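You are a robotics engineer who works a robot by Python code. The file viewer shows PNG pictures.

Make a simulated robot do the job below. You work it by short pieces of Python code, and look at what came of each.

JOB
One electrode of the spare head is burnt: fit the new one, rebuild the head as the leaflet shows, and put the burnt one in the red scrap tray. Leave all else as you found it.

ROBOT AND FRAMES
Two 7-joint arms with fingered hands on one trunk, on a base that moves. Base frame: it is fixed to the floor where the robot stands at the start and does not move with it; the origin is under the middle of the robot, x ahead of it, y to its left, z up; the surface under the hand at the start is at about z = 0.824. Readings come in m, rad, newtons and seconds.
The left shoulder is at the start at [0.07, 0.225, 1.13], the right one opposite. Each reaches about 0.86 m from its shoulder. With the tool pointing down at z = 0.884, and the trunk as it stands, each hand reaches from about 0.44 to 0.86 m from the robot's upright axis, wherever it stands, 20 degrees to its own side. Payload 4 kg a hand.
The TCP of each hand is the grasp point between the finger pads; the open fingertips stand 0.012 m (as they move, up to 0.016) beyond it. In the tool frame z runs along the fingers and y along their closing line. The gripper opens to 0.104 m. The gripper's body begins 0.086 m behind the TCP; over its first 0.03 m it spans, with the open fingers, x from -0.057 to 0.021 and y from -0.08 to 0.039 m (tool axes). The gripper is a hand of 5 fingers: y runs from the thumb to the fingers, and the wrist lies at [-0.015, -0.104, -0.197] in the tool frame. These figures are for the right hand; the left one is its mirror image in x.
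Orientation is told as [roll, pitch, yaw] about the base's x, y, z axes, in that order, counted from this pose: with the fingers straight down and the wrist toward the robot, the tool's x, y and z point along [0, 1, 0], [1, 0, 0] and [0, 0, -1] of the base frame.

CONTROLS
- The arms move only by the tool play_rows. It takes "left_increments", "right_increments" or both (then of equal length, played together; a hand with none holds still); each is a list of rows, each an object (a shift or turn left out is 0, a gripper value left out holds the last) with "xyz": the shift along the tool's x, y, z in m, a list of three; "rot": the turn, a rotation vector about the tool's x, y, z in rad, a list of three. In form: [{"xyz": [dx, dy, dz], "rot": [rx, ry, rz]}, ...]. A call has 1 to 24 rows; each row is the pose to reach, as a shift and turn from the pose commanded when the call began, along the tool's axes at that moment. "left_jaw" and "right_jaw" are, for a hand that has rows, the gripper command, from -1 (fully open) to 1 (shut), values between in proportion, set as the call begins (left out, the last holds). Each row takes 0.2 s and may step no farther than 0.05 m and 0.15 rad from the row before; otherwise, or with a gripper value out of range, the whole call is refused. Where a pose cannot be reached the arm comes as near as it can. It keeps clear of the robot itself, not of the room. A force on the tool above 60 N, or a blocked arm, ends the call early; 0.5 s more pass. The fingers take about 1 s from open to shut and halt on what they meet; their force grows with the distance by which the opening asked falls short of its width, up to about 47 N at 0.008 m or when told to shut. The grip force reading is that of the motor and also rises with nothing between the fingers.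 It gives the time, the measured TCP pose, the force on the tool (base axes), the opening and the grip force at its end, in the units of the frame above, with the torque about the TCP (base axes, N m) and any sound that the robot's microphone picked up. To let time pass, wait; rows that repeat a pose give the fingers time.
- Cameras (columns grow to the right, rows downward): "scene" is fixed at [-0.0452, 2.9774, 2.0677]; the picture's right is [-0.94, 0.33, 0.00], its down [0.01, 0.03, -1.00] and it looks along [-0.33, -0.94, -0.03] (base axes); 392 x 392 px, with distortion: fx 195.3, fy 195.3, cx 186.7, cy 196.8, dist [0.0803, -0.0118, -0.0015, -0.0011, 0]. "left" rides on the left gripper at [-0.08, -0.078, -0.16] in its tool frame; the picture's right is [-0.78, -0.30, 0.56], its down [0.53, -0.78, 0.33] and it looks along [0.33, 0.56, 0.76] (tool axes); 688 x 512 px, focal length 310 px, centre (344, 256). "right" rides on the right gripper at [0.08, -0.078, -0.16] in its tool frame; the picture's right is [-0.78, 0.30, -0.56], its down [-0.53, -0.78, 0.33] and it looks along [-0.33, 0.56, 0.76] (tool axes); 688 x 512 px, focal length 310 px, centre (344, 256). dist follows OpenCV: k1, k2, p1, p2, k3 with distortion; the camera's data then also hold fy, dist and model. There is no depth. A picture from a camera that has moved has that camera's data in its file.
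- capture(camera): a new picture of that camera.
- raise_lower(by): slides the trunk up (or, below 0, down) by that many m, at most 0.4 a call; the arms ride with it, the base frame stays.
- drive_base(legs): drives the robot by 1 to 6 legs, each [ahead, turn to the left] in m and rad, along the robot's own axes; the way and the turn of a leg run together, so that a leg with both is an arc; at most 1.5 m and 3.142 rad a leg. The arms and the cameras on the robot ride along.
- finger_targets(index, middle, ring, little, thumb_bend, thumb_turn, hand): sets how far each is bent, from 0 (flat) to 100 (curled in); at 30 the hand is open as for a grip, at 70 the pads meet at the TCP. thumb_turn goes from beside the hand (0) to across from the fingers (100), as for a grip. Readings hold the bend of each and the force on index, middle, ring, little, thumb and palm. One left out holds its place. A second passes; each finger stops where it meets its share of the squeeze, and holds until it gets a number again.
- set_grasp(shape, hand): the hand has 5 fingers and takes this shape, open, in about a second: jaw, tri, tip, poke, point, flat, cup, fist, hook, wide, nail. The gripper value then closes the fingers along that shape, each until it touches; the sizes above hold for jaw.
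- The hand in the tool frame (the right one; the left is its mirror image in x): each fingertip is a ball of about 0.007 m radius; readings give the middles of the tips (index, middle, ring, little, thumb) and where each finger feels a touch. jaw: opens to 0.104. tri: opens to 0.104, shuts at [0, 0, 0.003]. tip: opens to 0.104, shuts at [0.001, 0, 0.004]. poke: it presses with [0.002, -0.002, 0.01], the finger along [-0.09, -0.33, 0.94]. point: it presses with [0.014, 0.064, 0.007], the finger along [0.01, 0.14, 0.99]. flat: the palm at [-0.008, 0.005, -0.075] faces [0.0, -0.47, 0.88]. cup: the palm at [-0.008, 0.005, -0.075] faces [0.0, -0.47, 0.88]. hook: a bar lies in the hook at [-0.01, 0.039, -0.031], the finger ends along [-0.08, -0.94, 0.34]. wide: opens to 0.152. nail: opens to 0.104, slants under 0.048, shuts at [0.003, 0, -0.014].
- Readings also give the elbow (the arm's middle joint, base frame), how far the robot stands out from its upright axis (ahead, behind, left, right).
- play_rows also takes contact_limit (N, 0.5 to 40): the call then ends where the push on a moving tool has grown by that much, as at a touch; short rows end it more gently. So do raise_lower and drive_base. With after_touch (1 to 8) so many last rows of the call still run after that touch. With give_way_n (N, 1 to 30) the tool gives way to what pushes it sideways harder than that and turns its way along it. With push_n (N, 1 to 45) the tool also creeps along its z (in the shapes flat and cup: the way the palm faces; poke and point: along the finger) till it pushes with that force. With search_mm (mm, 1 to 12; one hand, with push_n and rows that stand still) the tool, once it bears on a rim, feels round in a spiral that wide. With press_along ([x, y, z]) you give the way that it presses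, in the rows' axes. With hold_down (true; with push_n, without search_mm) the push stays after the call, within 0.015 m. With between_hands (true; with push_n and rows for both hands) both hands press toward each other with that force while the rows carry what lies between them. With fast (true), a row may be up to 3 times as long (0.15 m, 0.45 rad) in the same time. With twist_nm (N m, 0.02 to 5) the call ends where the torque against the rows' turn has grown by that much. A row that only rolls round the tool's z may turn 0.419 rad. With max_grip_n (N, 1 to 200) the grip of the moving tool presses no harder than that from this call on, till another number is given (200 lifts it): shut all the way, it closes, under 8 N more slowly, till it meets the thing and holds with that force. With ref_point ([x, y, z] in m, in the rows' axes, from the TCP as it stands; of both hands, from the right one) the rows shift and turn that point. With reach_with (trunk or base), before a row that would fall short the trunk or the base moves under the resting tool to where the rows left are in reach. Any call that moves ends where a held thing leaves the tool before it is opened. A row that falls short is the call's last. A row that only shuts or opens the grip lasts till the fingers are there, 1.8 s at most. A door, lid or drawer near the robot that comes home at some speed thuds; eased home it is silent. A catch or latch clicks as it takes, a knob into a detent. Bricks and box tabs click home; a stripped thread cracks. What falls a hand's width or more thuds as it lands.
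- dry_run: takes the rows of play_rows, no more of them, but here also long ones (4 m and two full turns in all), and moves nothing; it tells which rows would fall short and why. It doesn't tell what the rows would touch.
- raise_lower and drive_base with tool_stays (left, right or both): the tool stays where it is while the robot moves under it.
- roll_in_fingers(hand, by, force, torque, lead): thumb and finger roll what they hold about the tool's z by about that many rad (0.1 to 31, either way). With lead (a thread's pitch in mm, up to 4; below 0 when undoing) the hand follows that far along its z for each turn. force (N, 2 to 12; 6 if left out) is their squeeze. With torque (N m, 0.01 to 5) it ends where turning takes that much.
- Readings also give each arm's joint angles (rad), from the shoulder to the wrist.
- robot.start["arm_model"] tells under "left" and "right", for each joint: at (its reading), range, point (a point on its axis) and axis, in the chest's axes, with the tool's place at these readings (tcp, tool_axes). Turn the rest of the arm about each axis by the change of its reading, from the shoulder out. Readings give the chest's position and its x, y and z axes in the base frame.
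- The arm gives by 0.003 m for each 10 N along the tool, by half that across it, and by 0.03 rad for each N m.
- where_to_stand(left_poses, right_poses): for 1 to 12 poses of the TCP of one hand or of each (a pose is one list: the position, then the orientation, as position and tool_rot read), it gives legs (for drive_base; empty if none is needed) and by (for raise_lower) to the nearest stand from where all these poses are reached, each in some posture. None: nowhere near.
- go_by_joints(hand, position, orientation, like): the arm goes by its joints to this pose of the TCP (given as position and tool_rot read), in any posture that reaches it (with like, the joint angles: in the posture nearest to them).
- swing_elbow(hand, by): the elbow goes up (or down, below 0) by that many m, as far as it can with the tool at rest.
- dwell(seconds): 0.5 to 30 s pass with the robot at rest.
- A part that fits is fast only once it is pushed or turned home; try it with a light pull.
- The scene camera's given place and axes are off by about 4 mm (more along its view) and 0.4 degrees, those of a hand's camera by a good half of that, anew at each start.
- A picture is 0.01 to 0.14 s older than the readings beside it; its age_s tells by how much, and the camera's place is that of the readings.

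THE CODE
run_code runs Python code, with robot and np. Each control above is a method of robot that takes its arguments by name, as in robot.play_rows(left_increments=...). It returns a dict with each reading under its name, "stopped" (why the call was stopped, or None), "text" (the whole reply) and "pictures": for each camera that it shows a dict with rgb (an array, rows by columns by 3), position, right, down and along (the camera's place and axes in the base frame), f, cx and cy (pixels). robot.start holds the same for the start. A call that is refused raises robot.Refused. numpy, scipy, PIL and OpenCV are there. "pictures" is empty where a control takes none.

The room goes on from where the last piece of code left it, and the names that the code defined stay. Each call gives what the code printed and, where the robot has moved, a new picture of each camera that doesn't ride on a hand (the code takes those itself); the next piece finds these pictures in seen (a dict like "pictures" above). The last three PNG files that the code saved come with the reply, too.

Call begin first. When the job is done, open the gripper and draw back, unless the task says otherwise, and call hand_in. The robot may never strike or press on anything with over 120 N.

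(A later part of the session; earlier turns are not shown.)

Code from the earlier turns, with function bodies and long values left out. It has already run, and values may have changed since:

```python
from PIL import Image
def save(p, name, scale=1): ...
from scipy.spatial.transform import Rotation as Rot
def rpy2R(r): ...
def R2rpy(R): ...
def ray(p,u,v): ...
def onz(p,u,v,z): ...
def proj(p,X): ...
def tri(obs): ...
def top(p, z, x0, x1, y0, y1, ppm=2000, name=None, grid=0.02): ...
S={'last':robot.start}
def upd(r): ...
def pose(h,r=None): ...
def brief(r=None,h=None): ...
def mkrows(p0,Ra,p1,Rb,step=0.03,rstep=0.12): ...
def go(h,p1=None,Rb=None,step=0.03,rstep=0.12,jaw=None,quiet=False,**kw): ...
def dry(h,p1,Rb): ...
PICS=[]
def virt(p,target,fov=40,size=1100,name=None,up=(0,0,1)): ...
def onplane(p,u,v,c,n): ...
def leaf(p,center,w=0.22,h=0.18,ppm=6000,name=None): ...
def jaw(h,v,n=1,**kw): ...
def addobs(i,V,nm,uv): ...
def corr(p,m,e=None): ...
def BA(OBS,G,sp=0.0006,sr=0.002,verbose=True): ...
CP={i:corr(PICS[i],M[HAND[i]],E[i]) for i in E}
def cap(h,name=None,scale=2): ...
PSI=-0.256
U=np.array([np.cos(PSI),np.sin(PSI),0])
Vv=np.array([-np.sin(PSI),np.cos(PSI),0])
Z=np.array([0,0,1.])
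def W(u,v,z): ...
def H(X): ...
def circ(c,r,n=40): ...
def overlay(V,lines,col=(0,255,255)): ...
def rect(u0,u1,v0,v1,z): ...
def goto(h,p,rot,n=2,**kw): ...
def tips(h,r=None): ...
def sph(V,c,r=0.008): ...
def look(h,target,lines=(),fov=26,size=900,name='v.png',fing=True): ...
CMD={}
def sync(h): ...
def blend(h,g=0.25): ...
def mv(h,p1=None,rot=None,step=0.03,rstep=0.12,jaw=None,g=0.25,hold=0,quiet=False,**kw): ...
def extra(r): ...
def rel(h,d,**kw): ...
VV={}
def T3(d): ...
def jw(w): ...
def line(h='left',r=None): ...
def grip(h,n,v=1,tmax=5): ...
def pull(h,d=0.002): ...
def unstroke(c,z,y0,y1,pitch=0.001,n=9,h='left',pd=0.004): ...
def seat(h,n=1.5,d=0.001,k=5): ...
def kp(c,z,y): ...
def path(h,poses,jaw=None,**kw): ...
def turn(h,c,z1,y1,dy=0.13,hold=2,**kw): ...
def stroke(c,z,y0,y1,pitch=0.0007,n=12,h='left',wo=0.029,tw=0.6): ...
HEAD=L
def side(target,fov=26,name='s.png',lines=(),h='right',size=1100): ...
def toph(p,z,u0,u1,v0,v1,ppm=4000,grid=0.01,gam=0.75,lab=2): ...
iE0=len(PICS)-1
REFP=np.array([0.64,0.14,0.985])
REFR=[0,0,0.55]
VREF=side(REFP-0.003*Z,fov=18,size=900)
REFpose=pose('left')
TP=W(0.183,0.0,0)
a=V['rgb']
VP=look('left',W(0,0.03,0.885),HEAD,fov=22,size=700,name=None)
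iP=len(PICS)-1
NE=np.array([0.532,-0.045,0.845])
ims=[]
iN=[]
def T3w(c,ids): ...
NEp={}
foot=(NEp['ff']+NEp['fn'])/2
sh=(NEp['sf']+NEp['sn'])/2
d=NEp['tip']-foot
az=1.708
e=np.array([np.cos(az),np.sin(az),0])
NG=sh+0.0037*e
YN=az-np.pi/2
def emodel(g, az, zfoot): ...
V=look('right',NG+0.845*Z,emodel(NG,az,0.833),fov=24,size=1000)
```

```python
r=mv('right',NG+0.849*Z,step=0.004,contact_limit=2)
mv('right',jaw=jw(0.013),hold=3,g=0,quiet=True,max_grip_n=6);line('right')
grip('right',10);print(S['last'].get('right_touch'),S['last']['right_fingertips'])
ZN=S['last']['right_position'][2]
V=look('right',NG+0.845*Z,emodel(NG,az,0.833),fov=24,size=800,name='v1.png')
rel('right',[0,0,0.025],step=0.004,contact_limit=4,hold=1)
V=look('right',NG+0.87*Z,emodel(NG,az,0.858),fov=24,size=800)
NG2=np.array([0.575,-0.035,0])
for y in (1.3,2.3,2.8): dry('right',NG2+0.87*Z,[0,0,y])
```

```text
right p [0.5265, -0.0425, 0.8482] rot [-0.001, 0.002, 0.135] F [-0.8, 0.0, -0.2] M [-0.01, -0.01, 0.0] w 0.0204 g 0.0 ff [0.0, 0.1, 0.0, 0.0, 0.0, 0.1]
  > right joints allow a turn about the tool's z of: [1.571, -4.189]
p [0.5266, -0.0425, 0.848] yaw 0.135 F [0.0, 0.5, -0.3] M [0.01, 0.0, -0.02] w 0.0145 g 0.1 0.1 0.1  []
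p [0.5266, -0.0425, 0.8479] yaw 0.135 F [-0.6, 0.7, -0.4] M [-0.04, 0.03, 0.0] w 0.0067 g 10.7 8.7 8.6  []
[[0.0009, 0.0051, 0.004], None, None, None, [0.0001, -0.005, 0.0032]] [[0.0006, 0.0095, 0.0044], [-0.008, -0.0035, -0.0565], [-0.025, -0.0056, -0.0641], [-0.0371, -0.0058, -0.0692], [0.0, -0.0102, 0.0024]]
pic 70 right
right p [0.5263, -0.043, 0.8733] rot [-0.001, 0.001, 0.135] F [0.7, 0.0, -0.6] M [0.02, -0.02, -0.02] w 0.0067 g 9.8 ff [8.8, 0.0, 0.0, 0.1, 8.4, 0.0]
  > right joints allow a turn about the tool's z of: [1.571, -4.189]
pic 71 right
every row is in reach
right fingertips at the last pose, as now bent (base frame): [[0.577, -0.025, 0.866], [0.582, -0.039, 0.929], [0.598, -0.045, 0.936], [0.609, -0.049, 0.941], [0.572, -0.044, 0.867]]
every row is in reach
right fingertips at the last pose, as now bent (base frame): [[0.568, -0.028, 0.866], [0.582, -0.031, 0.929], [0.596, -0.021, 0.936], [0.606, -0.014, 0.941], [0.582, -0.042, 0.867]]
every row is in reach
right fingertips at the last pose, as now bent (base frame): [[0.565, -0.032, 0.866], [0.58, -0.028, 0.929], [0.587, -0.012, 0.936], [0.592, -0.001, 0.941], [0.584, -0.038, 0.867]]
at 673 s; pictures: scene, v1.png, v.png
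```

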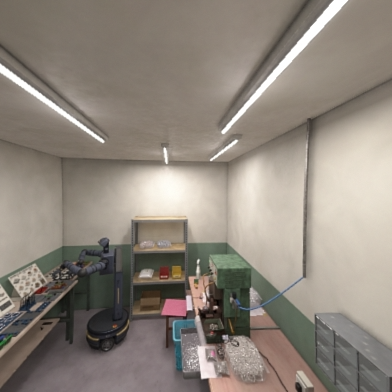

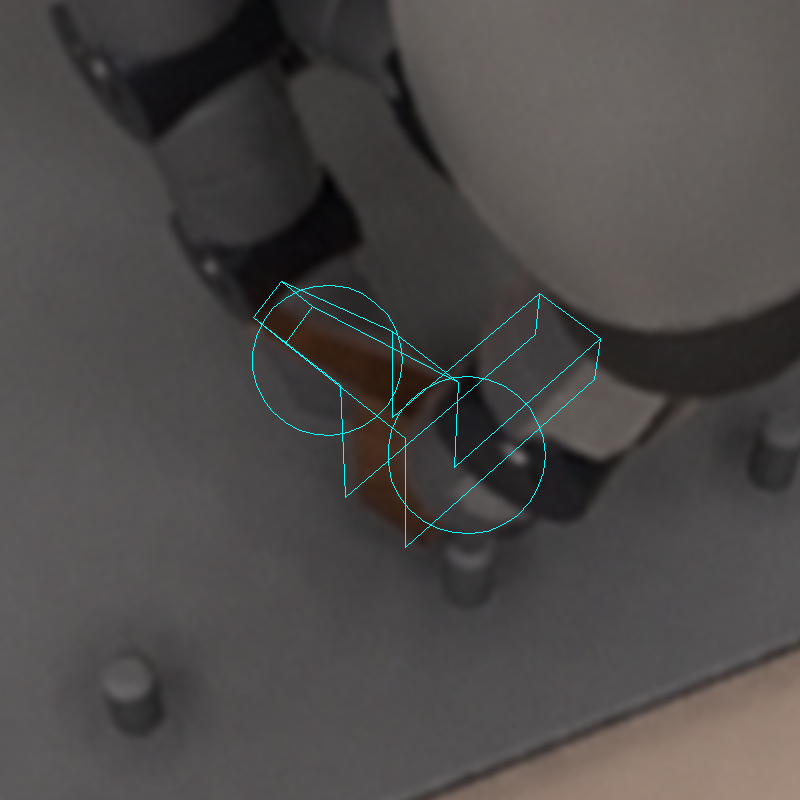

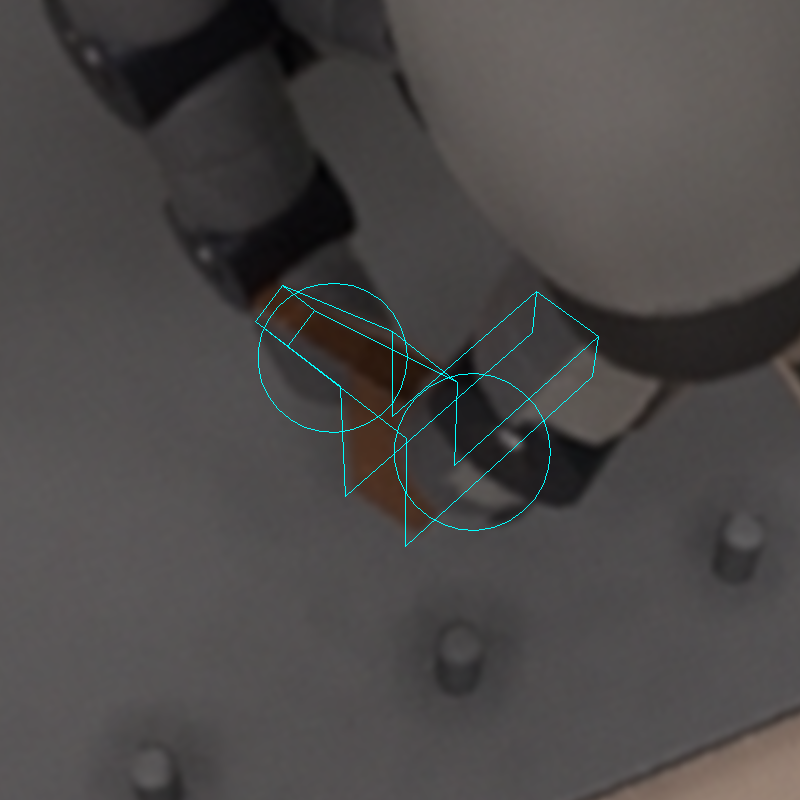

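```python
mv('right',NG2+0.885*Z,[0,-0.05,2.3],rstep=0.1,step=0.01)
mv('right',NG2+0.858*Z,step=0.008,quiet=True)
r=mv('right',NG2+0.84*Z,step=0.002,contact_limit=1.5)
seat('right',1.5,k=3)
az2=2.3+np.pi/2
V=look('right',NG2+0.845*Z,emodel(NG2,az2,0.833),fov=24,size=800,name='v1.png')
mv('right',jaw=1,hold=3,max_grip_n=2,g=0,quiet=True);line('right')
mv('right',jaw=jw(0.02),hold=5,max_grip_n=6,g=0,quiet=True);line('right')
V=look('right',NG2+0.845*Z,emodel(NG2,az2,0.833),fov=24,size=800)
```

```text
right p [0.5757, -0.0347, 0.8849] rot [0.003, -0.053, 2.299] F [1.2, 0.8, 0.0] M [0.01, 0.0, 0.01] w 0.0066 g 9.9 ff [8.7, 0.0, 0.0, 0.0, 8.7, 0.0]
  > right joints allow a turn about the tool's z of: [4.189, -1.571]
right p [0.5742, -0.0352, 0.8484] rot [0.001, -0.052, 2.296] F [0.0, -1.0, 0.8] M [0.03, 0.04, -0.03] w 0.0078 g 9.7 ff [9.2, 0.0, 0.1, 0.0, 9.4, 0.0]
STOPPED: stopped in row 7 (right hand): the force on the tool changed by as much as was asked; the commanded pose now lies on the row's line, as far along as the tool got
  > right joints allow a turn about the tool's z of: [4.189, -1.571]
  > stopped in row 7 (right hand): the force on the tool changed by as much as was asked; the commanded pose now lies on the row's line, as far along as the tool got
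p [0.5743, -0.0351, 0.8481] yaw 2.296 F [-0.3, -0.7, 1.6] M [0.0, -0.02, 0.03] w 0.0078 g 10.0 9.4 9.5  []
pic 72 right
p [0.575, -0.0346, 0.8478] yaw 2.298 F [-0.6, 0.2, 1.8] M [0.0, -0.02, 0.0] w 0.0089 g 2.3 2.4 2.4  []
p [0.5751, -0.0346, 0.8473] yaw 2.296 F [0.1, 0.3, -0.1] M [0.0, 0.0, 0.01] w 0.0203 g 0.0 0.0 0.1  []
pic 73 right
at 685 s; pictures: scene, v1.png, v.png
```

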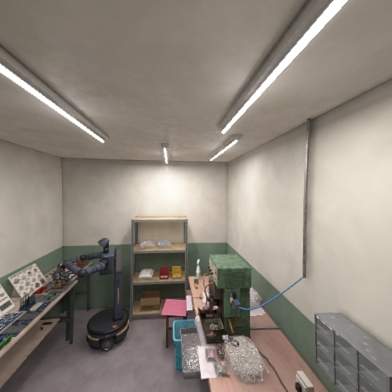

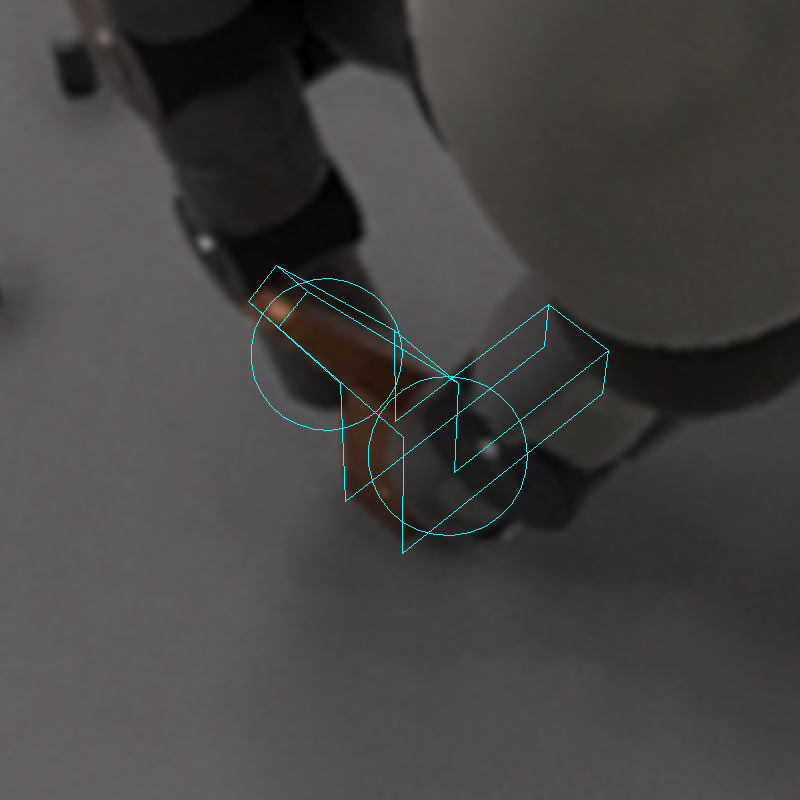

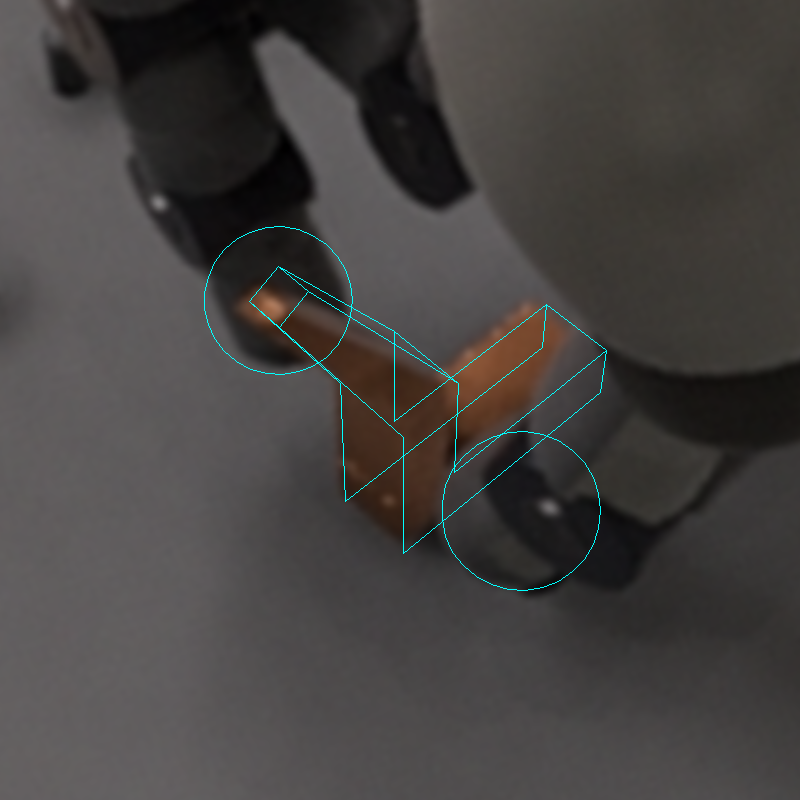

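```python
mv('right',NG2+0.90*Z,step=0.008,quiet=True)
mv('right',[0.58,-0.10,0.98],[0,0,1.5],quiet=True)
mv('right',[0.60,-0.27,1.02],[0,0,0.3],quiet=True)
print(S['last']['right_elbow'])
ims=[];iN=[]
mv('left',[0.60,0.05,1.0],[0,0,-0.8],quiet=True)
for pos,rot in [([0.60,0.0,0.93],[0,0,-1.4]),([0.58,-0.01,0.92],[0.0,0.0,-0.2]),([0.585,-0.02,0.91],[0,0,-0.84])]:
    mv('left',pos,rot,jaw=jw(0.02))
    q=cap('left');iN.append(len(PICS)-1);V=virt(q,NG2+0.845*Z,fov=20,size=650);VV[iN[-1]]=V
    V['rgb']=(255*(V['rgb']/255.)**0.75).astype(np.uint8);ims.append(np.array(overlay(V,emodel(NG2,az2,0.833)[:0])))
Image.fromarray(np.hstack(ims)).save('v2.png')
```

```text
[0.276, -0.5123, 1.1554]
left p [0.6, -0.001, 0.9302] rot [-0.004, 0.002, -1.404] F [0.3, 0.3, 0.3] M [-0.04, -0.01, -0.01] w 0.0204 g 0.1 ff [0.1, 0.0, 0.0, 0.0, 0.0, 0.0]
  > left joints allow a turn about the tool's z of: [2.094, -3.665]
pic 74 left
left p [0.5799, -0.0096, 0.9205] rot [0.002, -0.003, -0.198] F [0.2, -0.1, 0.3] M [0.0, 0.01, -0.02] w 0.0204 g 0.0 ff [0.1, 0.1, 0.0, 0.0, 0.1, 0.0]
  > left joints allow a turn about the tool's z of: [3.665, -2.269]
pic 75 left
left p [0.5845, -0.0182, 0.9098] rot [0.001, -0.003, -0.844] F [-0.5, 0.3, 0.0] M [-0.01, -0.02, 0.0] w 0.0204 g 0.1 ff [0.0, 0.0, 0.0, 0.1, 0.0, 0.0]
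  > left joints allow a turn about the tool's z of: [2.967, -2.967]
pic 76 left
at 698 s; pictures: scene, v2.png
```

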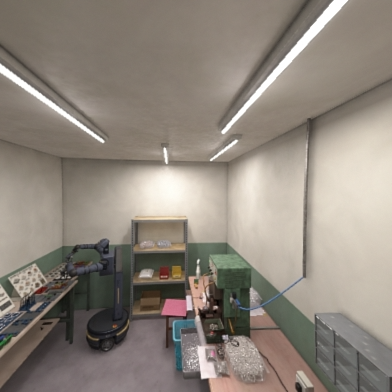

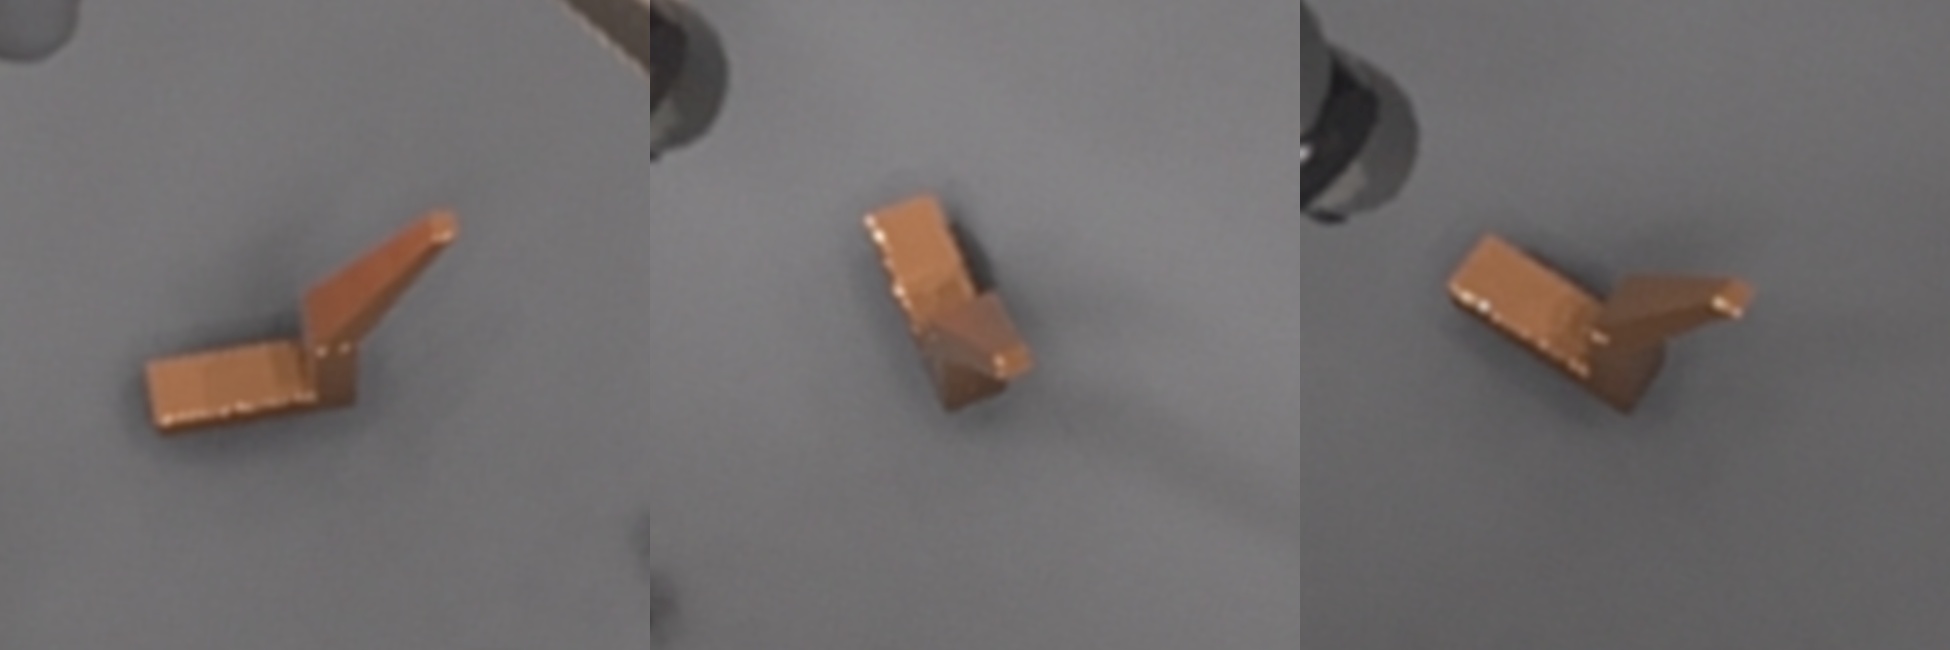

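```python
N2={}
for k,c in dict(tip=[(442,224),(364,359),(432,296)],ff=[(146,364),(282,195),(191,234)],fn=[(157,424),(214,216),(147,286)],heel=[(355,405),(298,411),(330,413)],sf=[(304,295),(345,290),(322,276)]).items():
    X,e=T3w(c,iN);N2[k]=X;print(k,X.round(4),e)
foot=(N2['ff']+N2['fn'])/2
d=N2['tip']-foot;az3=np.arctan2(d[1],d[0]);print(az3,np.linalg.norm(d[:2]));d2=N2['heel']-N2['fn'];print(np.arctan2(d2[1],d2[0]),np.linalg.norm(d2[:2]),np.linalg.norm(N2['ff']-N2['fn']))
e3=np.array([np.cos(az3),np.sin(az3),0])
NG3=foot+0.0285*e3;NG3[2]=0;YL=az3+np.pi/2;print(NG3,YL)
mv('left',NG3+0.90*Z,[0,0,YL],quiet=True)
mv('left',NG3+0.864*Z,step=0.005,contact_limit=2)
V=look('left',NG3+0.845*Z,emodel(NG3,az3,0.833),fov=24,size=1000)
```

```text
tip [ 0.5626 -0.0452  0.8732] [array([ 0.4, -1.4]), array([ 1.8, -5.1]), array([-0.1,  6.3])]
ff [ 0.5978 -0.0197  0.8329] [array([ 1.8, -2.1]), array([ 3.9, -5. ]), array([-3.5,  7. ])]
fn [ 0.5901 -0.012   0.8345] [array([ 1.7, -2.4]), array([ 3.9, -5. ]), array([-3.7,  7.3])]
heel [ 0.5685 -0.0338  0.8267] [array([ 0.5, -3.5]), array([ 3. , -3.7]), array([-3.4,  7.4])]
sf [ 0.5796 -0.036   0.849 ] [array([-1.8, -1.9]), array([-1.1, -2.6]), array([2.4, 4.5])]
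-2.3888496849223007 0.04293950574752279
-2.3515823402620963 0.030705687543612335 0.010998615274169479
[ 0.57315619 -0.03532321  0.        ] -0.8180533581274041
left p [0.5735, -0.0352, 0.8643] rot [-0.002, 0.004, -0.818] F [0.1, 0.4, 0.1] M [-0.04, 0.03, -0.01] w 0.0204 g 0.1 ff [0.0, 0.0, 0.0, 0.0, 0.1, 0.0]
  > left joints allow a turn about the tool's z of: [3.142, -2.618]
pic 77 left
at 701 s; pictures: scene, v.png
```

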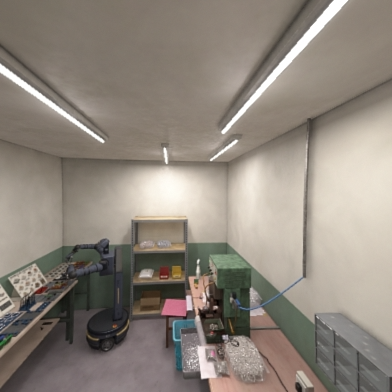

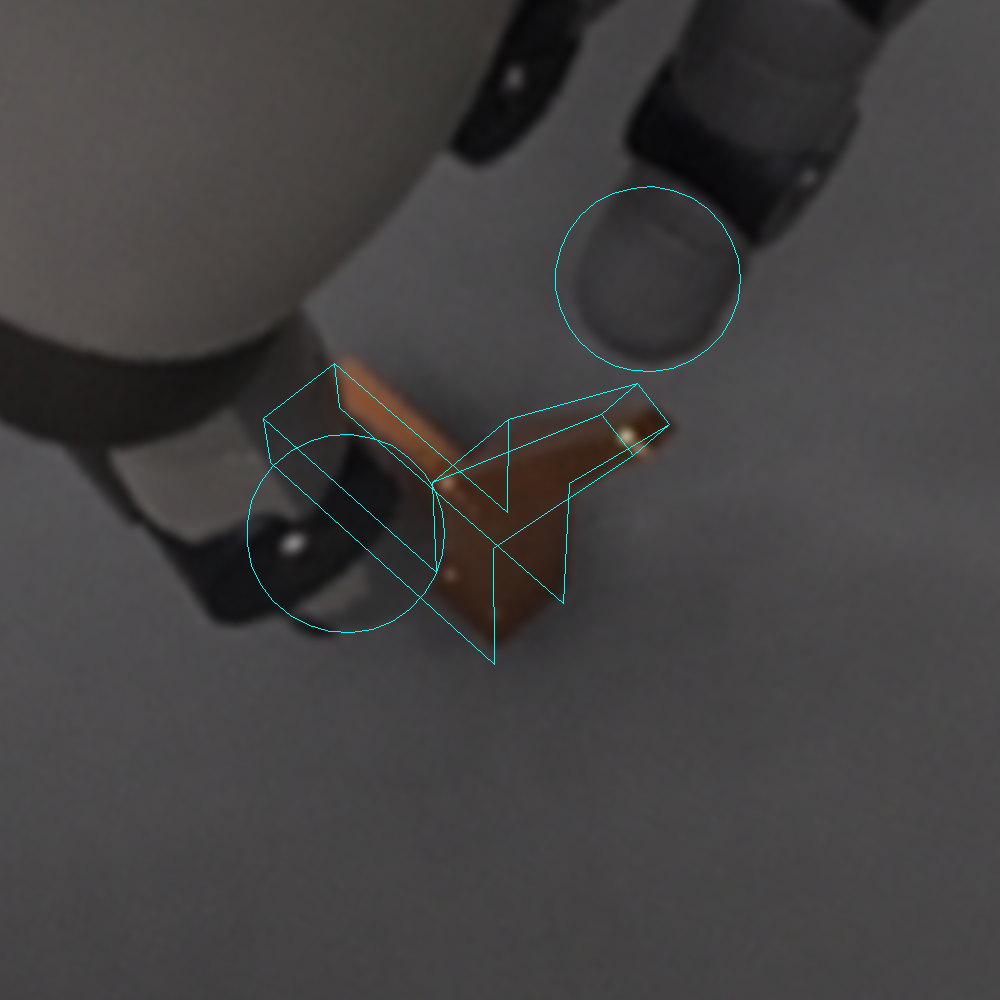

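```python
r=mv('left',NG3+0.8492*Z,step=0.004,contact_limit=2)
mv('left',jaw=jw(0.013),hold=3,g=0,quiet=True,max_grip_n=6);line()
grip('left',10);print(S['last'].get('left_touch'),S['last']['left_fingertips'])
rel('left',[0,0,0.03],step=0.004,contact_limit=4,hold=1)
def handview(i,size=700,fov=16,gam=0.6,pt=(0,0,0.003)):
    p=PICS[i]
    q=dict(rgb=p['rgb'],position=np.array([-0.08,-0.078,-0.16]),right=np.array([-0.78,-0.30,0.56]),down=np.array([0.53,-0.78,0.33]),along=np.array([0.33,0.56,0.76]),f=310,cx=344,cy=256)
    V=virt(q,pt,fov=fov,size=size,up=(0,0,-1));V['rgb']=(255*(V['rgb']/255.)**gam).astype(np.uint8);return V
cap('left');iH=len(PICS)-1
Image.fromarray(np.hstack([handview(i)['rgb'] for i in (iE0,63,iH)])).save('v.png')
```

```text
left p [0.5729, -0.0352, 0.8508] rot [-0.001, 0.002, -0.818] F [-0.6, 0.0, 0.4] M [-0.01, -0.01, -0.03] w 0.0204 g 0.0 ff [0.0, 0.1, 0.0, 0.0, 0.0, 0.0]
  > left joints allow a turn about the tool's z of: [3.142, -2.618]
p [0.5717, -0.0349, 0.8504] yaw -0.818 F [1.2, 1.4, 0.2] M [0.03, 0.02, -0.04] w 0.0118 g 2.0 0.8 0.9  []
p [0.5718, -0.0349, 0.8503] yaw -0.818 F [-0.3, 0.4, 1.0] M [0.02, 0.02, -0.03] w 0.0108 g 9.9 7.3 7.5  []
[[-0.0004, 0.0044, 0.0029], None, None, None, [-0.001, -0.0044, 0.0026]] [[-0.002, 0.0094, 0.0033], [0.0078, -0.002, -0.0581], [0.0258, -0.0055, -0.0649], [0.0369, -0.005, -0.07], [-0.0016, -0.0113, 0.0018]]
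left p [0.5731, -0.0351, 0.8796] rot [-0.002, 0.002, -0.818] F [0.3, -0.3, 0.4] M [-0.01, 0.02, 0.0] w 0.0112 g 10.4 ff [7.7, 0.0, 0.0, 0.1, 7.6, 0.1]
  > left joints allow a turn about the tool's z of: [3.142, -2.793]
pic 78 left
at 708 s; pictures: scene
```

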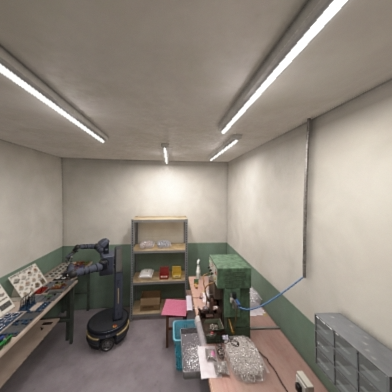

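View /workdir/runs/start0/v.png

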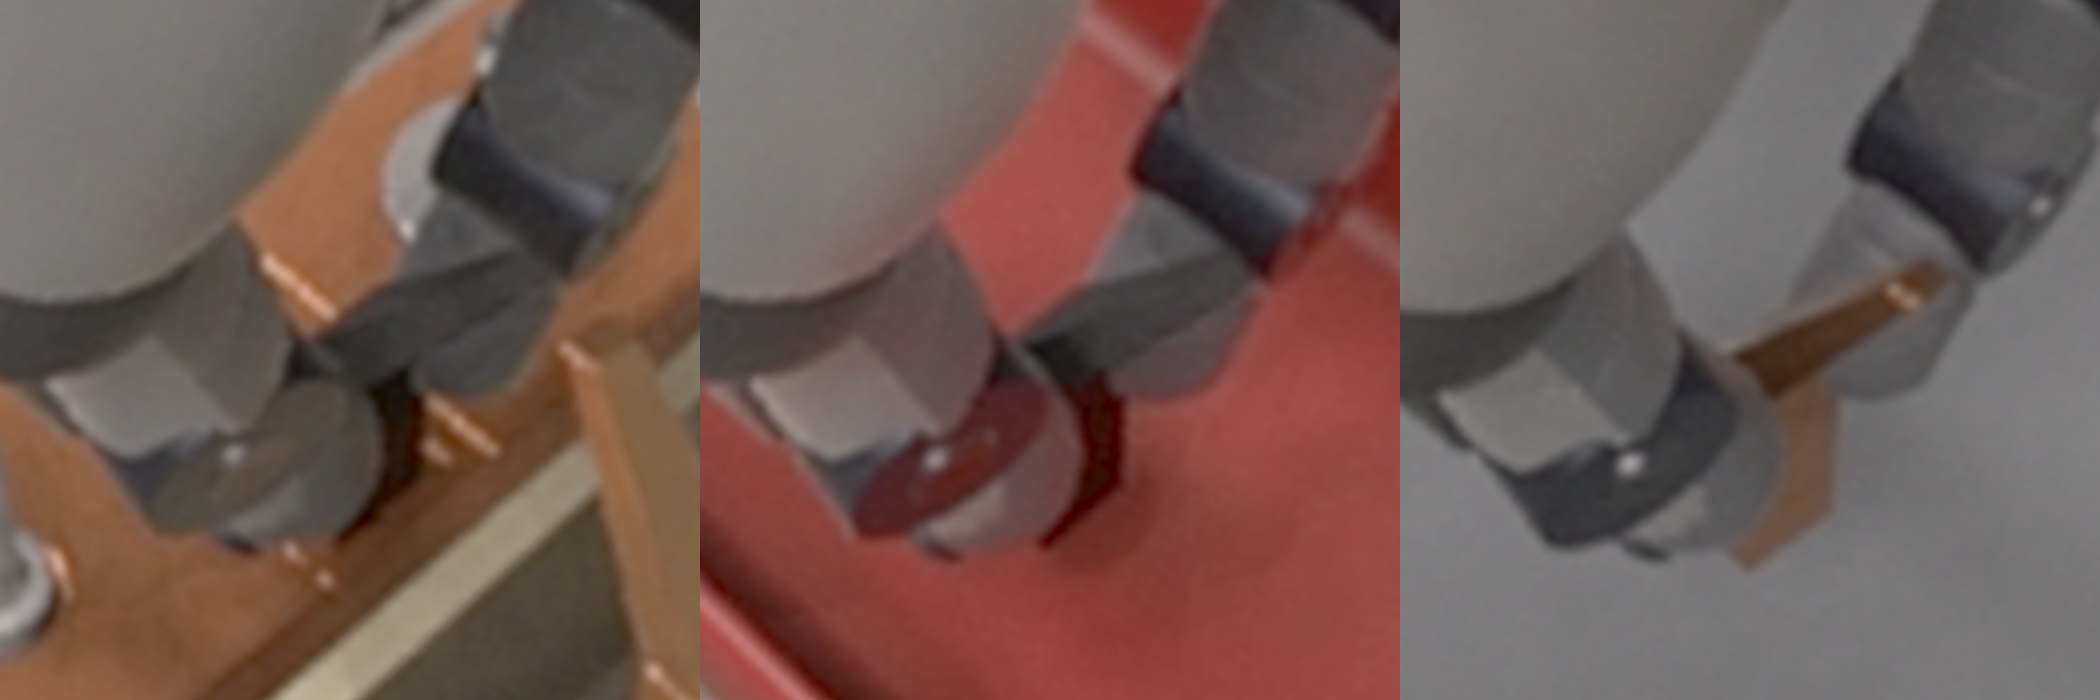

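```python
rel('left',[0,0,0.10],step=0.015,quiet=True)
mv('left',REFP,REFR,quiet=True,step=0.02,rstep=0.1)
OBSP=np.array([0.6785,-0.040,0.982]);OBSR=[0.4,-0.5,1.0]
mv('right',OBSP,OBSR,quiet=True)
VN=side(REFP-0.003*Z,fov=18,size=900);iNR=len(PICS)-1;Npose=pose('left')
print(REFpose[0],Npose[0])
def emodel_tool(ps,t=(0,0,0.023),rv=(0,0,0)):
    # t: tool-frame place of the point under the upright's middle, on the sole
    p,R=ps;Q=Rot.from_rotvec(rv).as_matrix();L=[]
    prof=[(-0.0035,0.023,.005),(-0.0035,0.007,.005),(-0.028,0.007,.005),(-0.028,0,.005),(0.0035,0,.005),(0.0035,0.020,.005),(0.0165,0.046,.002),(0.013,0.048,.002),(-0.0035,0.023,.005)]
    for s in (-1,1): L.append([p+R@(np.array(t)+Q@np.array([-a,s*w,-b])) for a,b,w in prof])
    L+=[[L[0][i],L[1][i]] for i in (2,3,4,6,7)]
    return L
Image.fromarray(np.hstack([np.array(overlay(VREF,emodel_tool(REFpose))),np.array(overlay(VN,emodel_tool(Npose)))])).save('v.png')
```

```text
pic 79 right
[0.6398 0.1399 0.985 ] [0.6398 0.1414 0.9836]
at 715 s; pictures: scene, s.png, v.png
```

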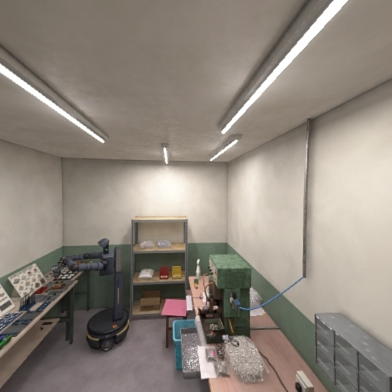

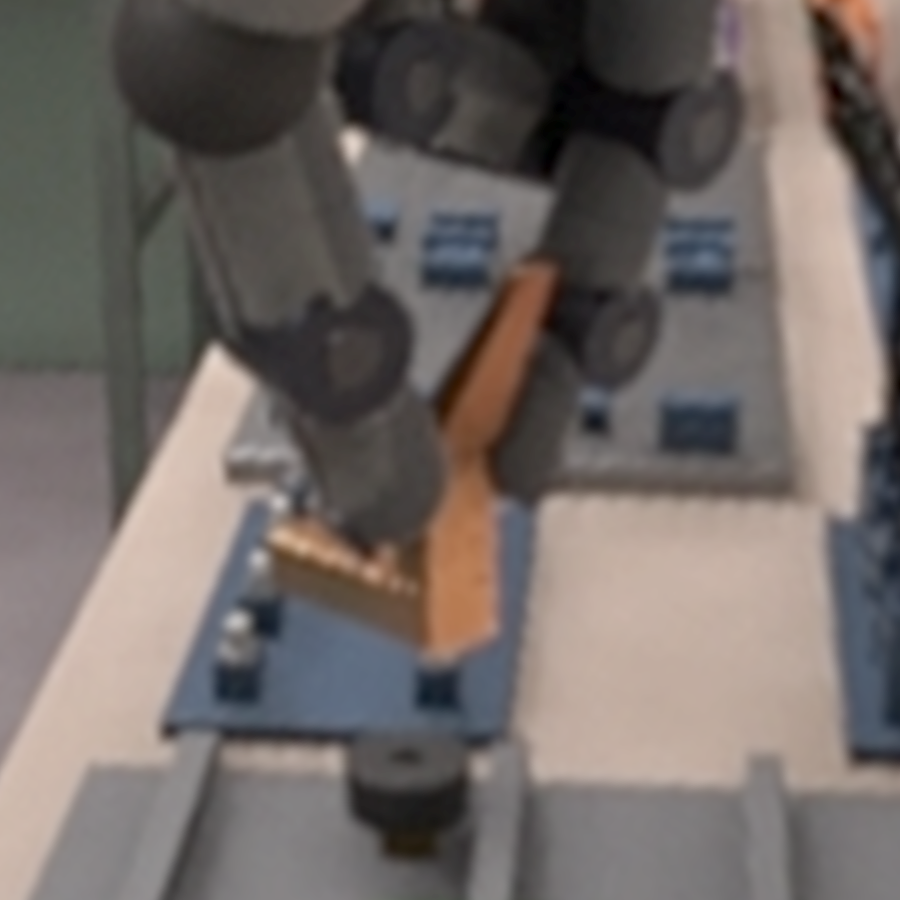

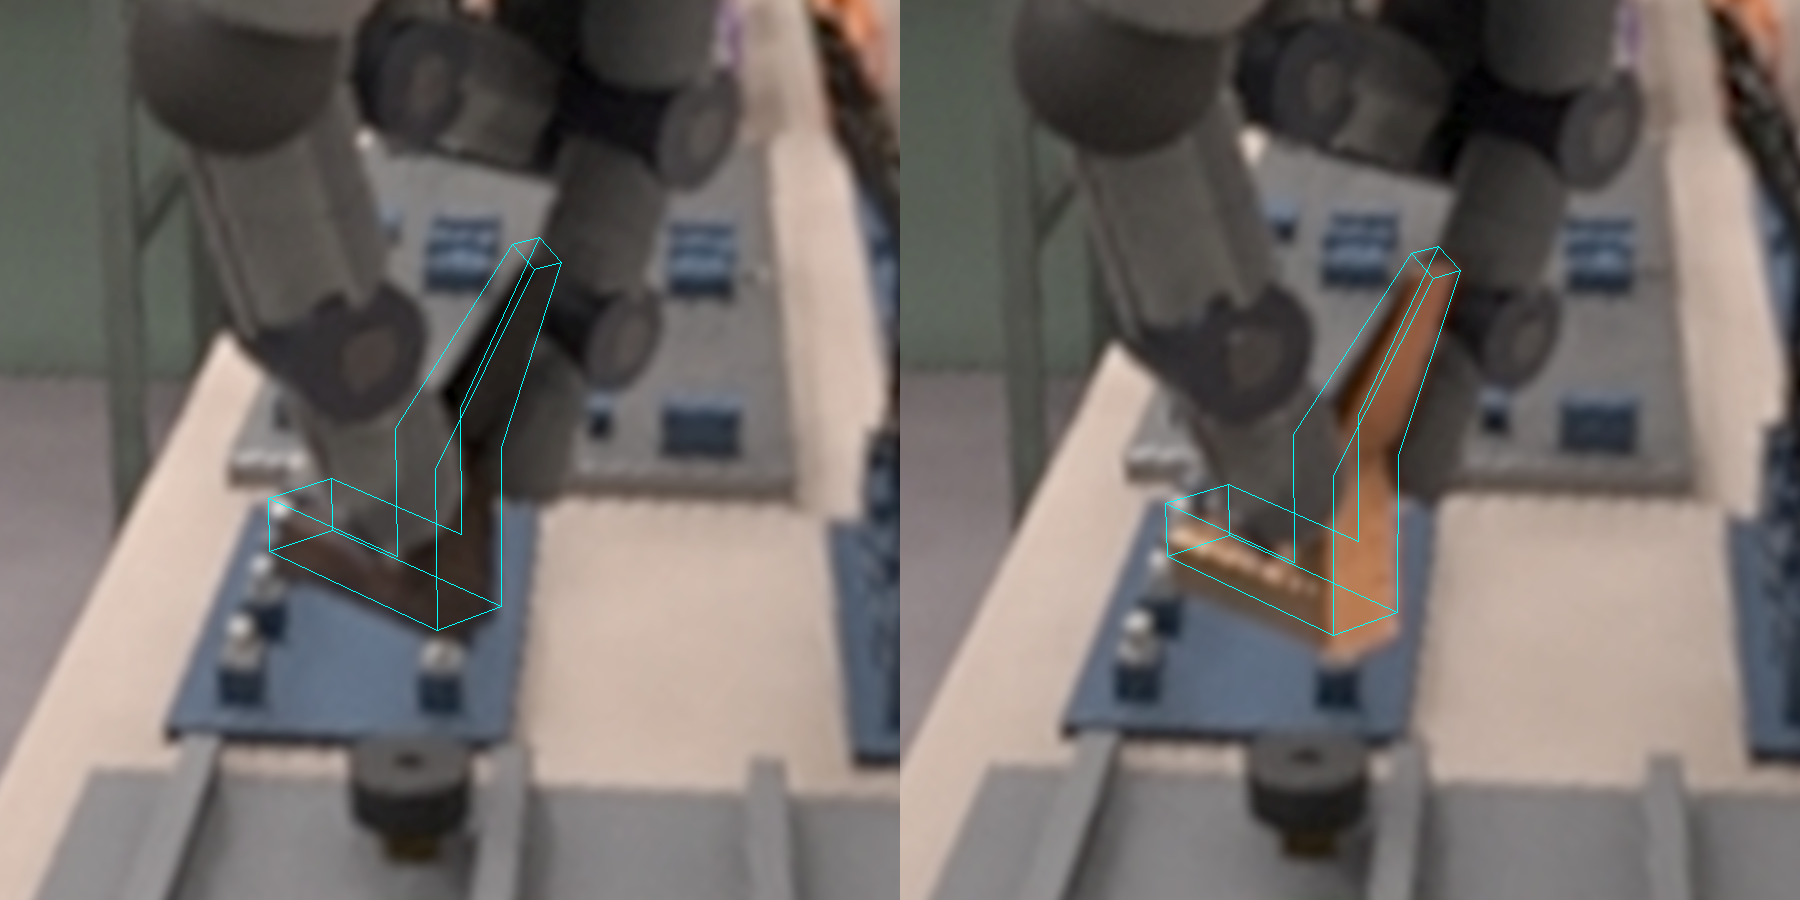

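```python
EP2=W(0.0007,0.0196,0)
mv('left',EP2+0.97*Z,[0,0,PSI],quiet=True,rstep=0.1)
mv('left',EP2+0.94*Z,step=0.008,quiet=True)
mv('left',EP2+0.922*Z,step=0.004,contact_limit=2,quiet=True)
r=mv('left',EP2+0.911*Z,step=0.003,contact_limit=2)
POCK=[rect(-0.006,0.006,0.0138,0.0472,0.882)]
print(H(pose('left')[0]),H(CMD['left'][0]))
V=look('left',W(0,0.02,0.89),HEAD+POCK,fov=20,size=1000,fing=False)
side(W(0,0.02,0.9),fov=18,size=1000);
```

```text
left p [0.6354, 0.1396, 0.9116] rot [-0.002, 0.002, -0.255] F [0.2, 0.4, -0.7] M [-0.03, -0.01, 0.01] w 0.0097 g 9.9 ff [7.6, 0.0, 0.0, 0.0, 7.7, 0.1]
  > left joints allow a turn about the tool's z of: [3.142, -2.793]
[2.59763365e-04 1.87520072e-02 9.11600000e-01] [5.89940841e-04 1.93880018e-02 9.11150000e-01]
pic 80 left
pic 81 right
at 721 s; pictures: scene, v.png, s.png
```

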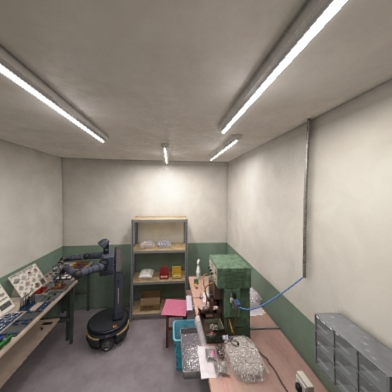

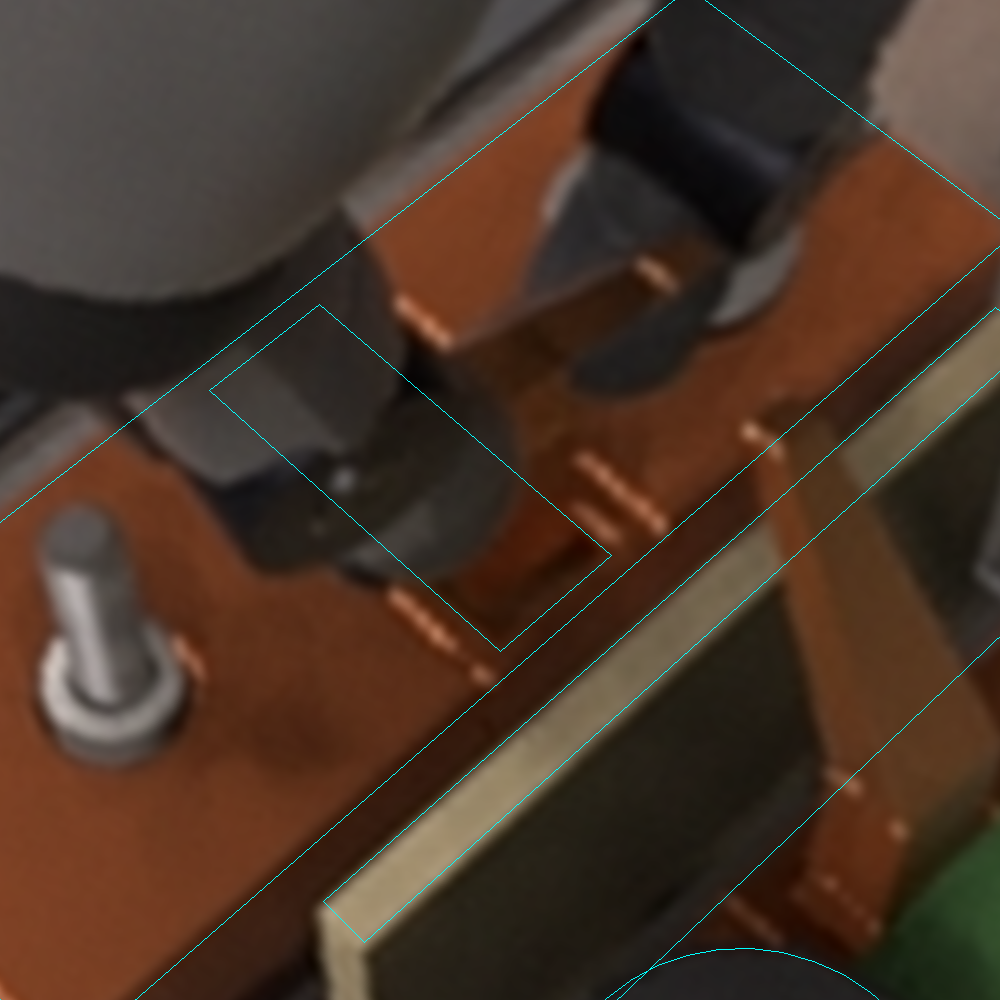

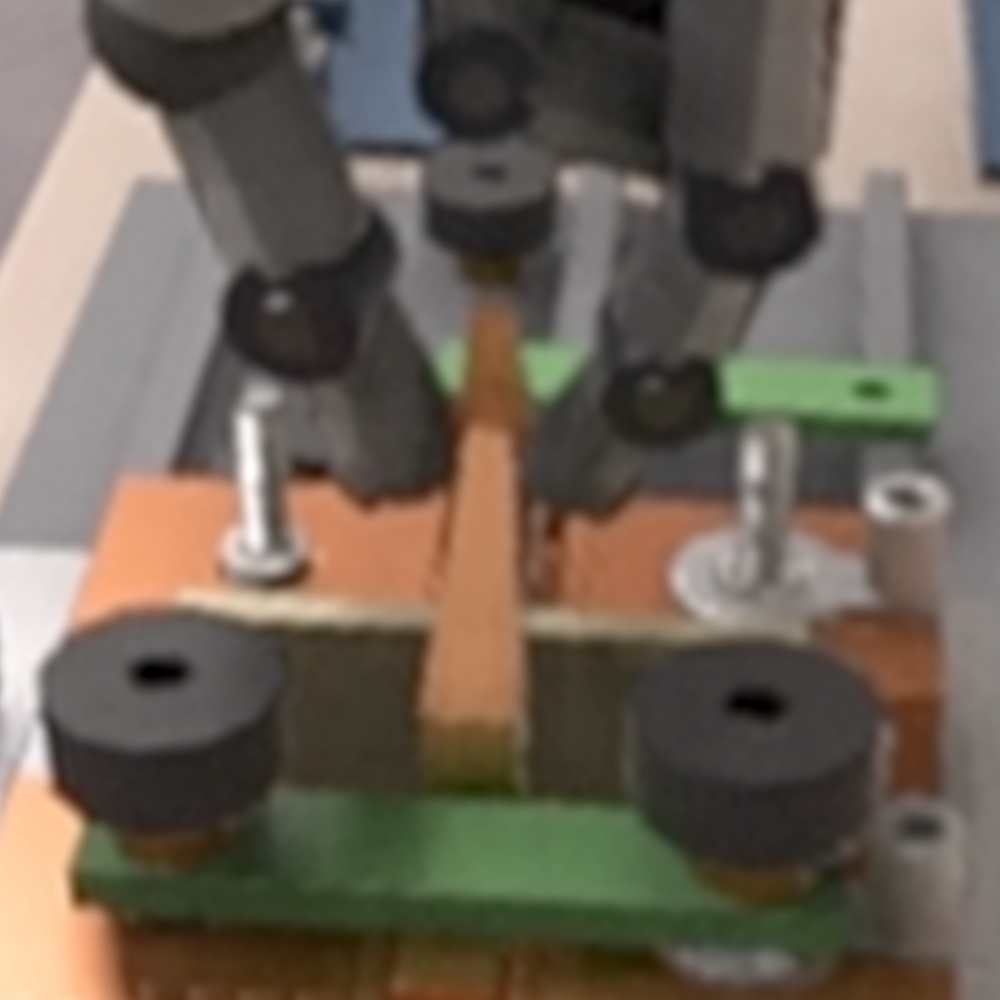

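```python
HV=handview(iH)
pr=PICS[iH];tq=dict(position=np.array([-0.08,-0.078,-0.16]),right=np.array([-0.78,-0.30,0.56]),down=np.array([0.53,-0.78,0.33]),along=np.array([0.33,0.56,0.76]),f=310,cx=344,cy=256)
raw=[proj(tq,HV['position']+ray(HV,*uv)) for uv in [(350,572),(433,510)]];print(raw)
q=CP[80];zb=pose('left')[0][2]-0.0248
hc=[onz(q,*uv,zb) for uv in raw];print([H(x).round(4) for x in hc])
V=virt(q,W(0,0.018,0.885),fov=11,size=900)
a=V['rgb'].astype(float);a=255*np.clip((a-15)/130,0,1)**0.7;V['rgb']=a.astype(np.uint8)
drop=[np.array([x[0],x[1],0.882]) for x in hc]
im=overlay(V,POCK+[rect(-0.0097,0.0097,0.012,0.0495,0.882)]);V2=dict(V);V2['rgb']=np.array(im)
Image.fromarray(np.hstack([V['rgb'],np.array(overlay(V2,[hc,drop],col=(255,255,0)))])).save('v.png')
```

```text
[array([379.79144909, 322.11099992]), array([375.50544041, 309.27056719])]
[array([-0.005 ,  0.0158,  0.8868]), array([0.0045, 0.0152, 0.8868])]
at 721 s; pictures: v.png
```

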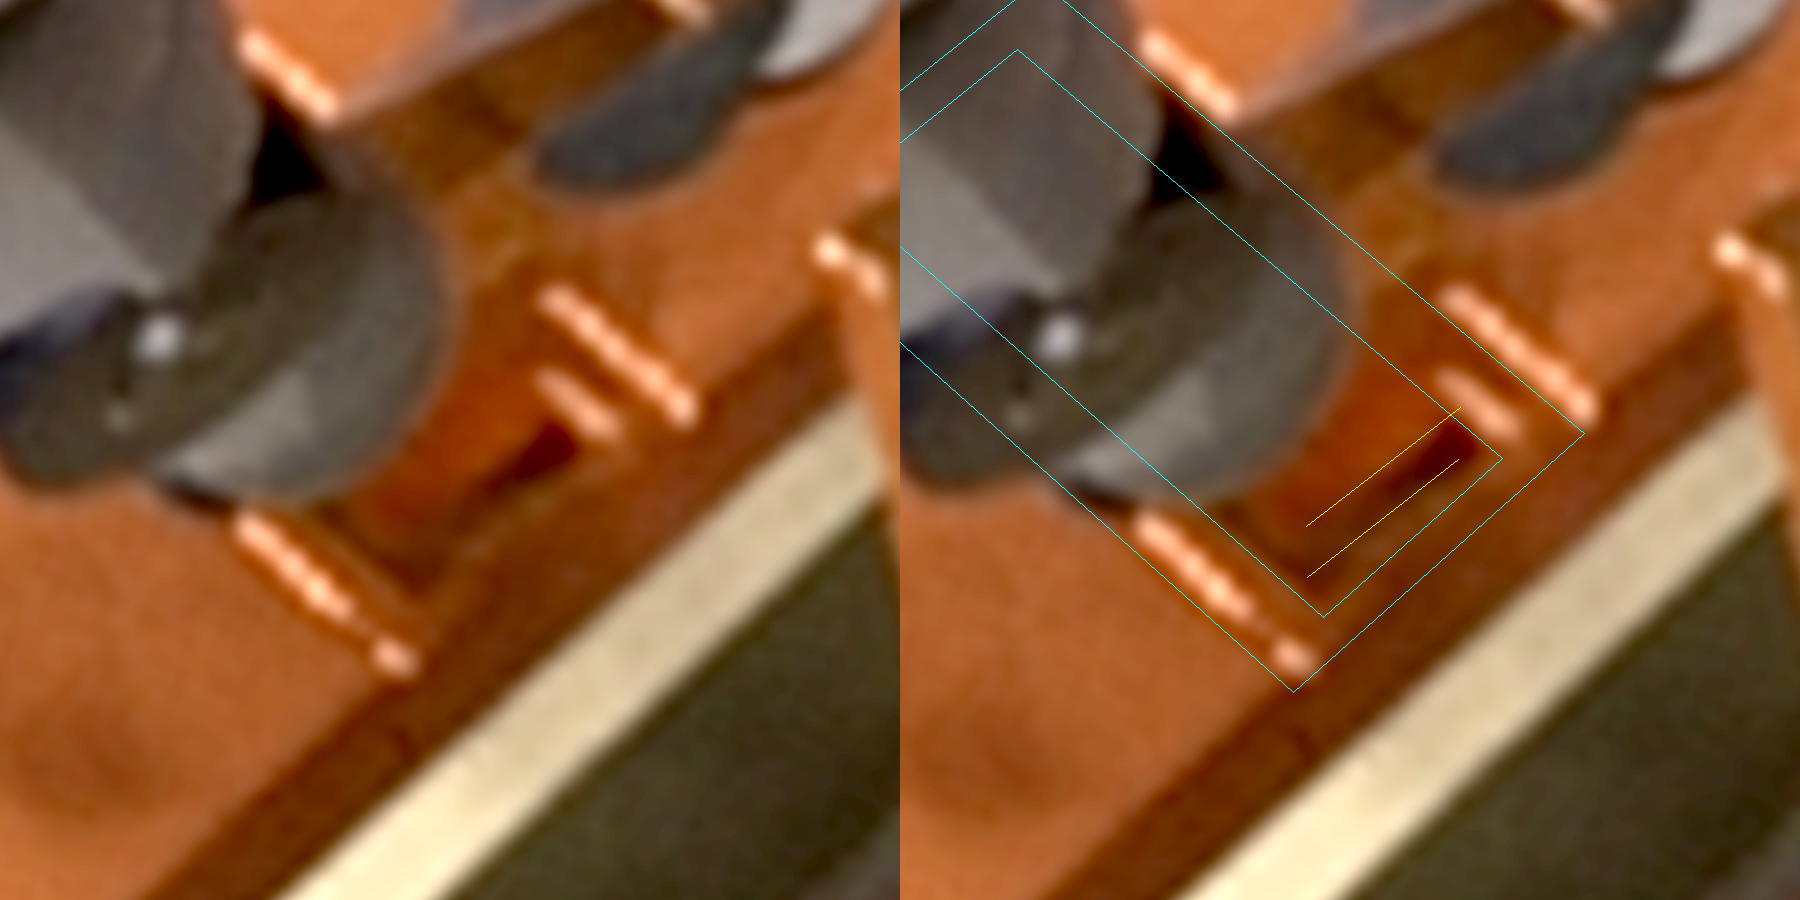

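```python
c=CMD['left'][0]+0.0008*U-0.0003*Vv
r=mv('left',[c[0],c[1],0.897],step=0.0015,contact_limit=2.5,g=0)
seat('left',2.5,k=3)
print(H(pose('left')[0]))
V=look('left',W(0,0.02,0.89),HEAD+POCK,fov=20,size=1000,fing=False)
side(W(0,0.02,0.9),fov=18,size=1000);
```

```text
left p [0.6358, 0.1387, 0.9024] rot [-0.002, 0.002, -0.253] F [0.2, 0.6, 1.1] M [-0.02, -0.03, -0.01] w 0.008 g 10.3 ff [8.1, 0.0, 0.0, 0.0, 8.0, 0.0]
STOPPED: stopped in row 9 (left hand): the force on the tool changed by as much as was asked; the commanded pose now lies on the row's line, as far along as the tool got
  > left joints allow a turn about the tool's z of: [3.316, -2.793]
  > stopped in row 9 (left hand): the force on the tool changed by as much as was asked; the commanded pose now lies on the row's line, as far along as the tool got
p [0.6357, 0.1389, 0.9022] yaw -0.255 F [1.3, -1.2, 2.7] M [-0.02, 0.01, -0.02] w 0.008 g 10.2 8.6 7.9  []
[7.27235597e-04 1.81507836e-02 9.02200000e-01]
pic 82 left
pic 83 right
at 724 s; pictures: scene, v.png, s.png
```

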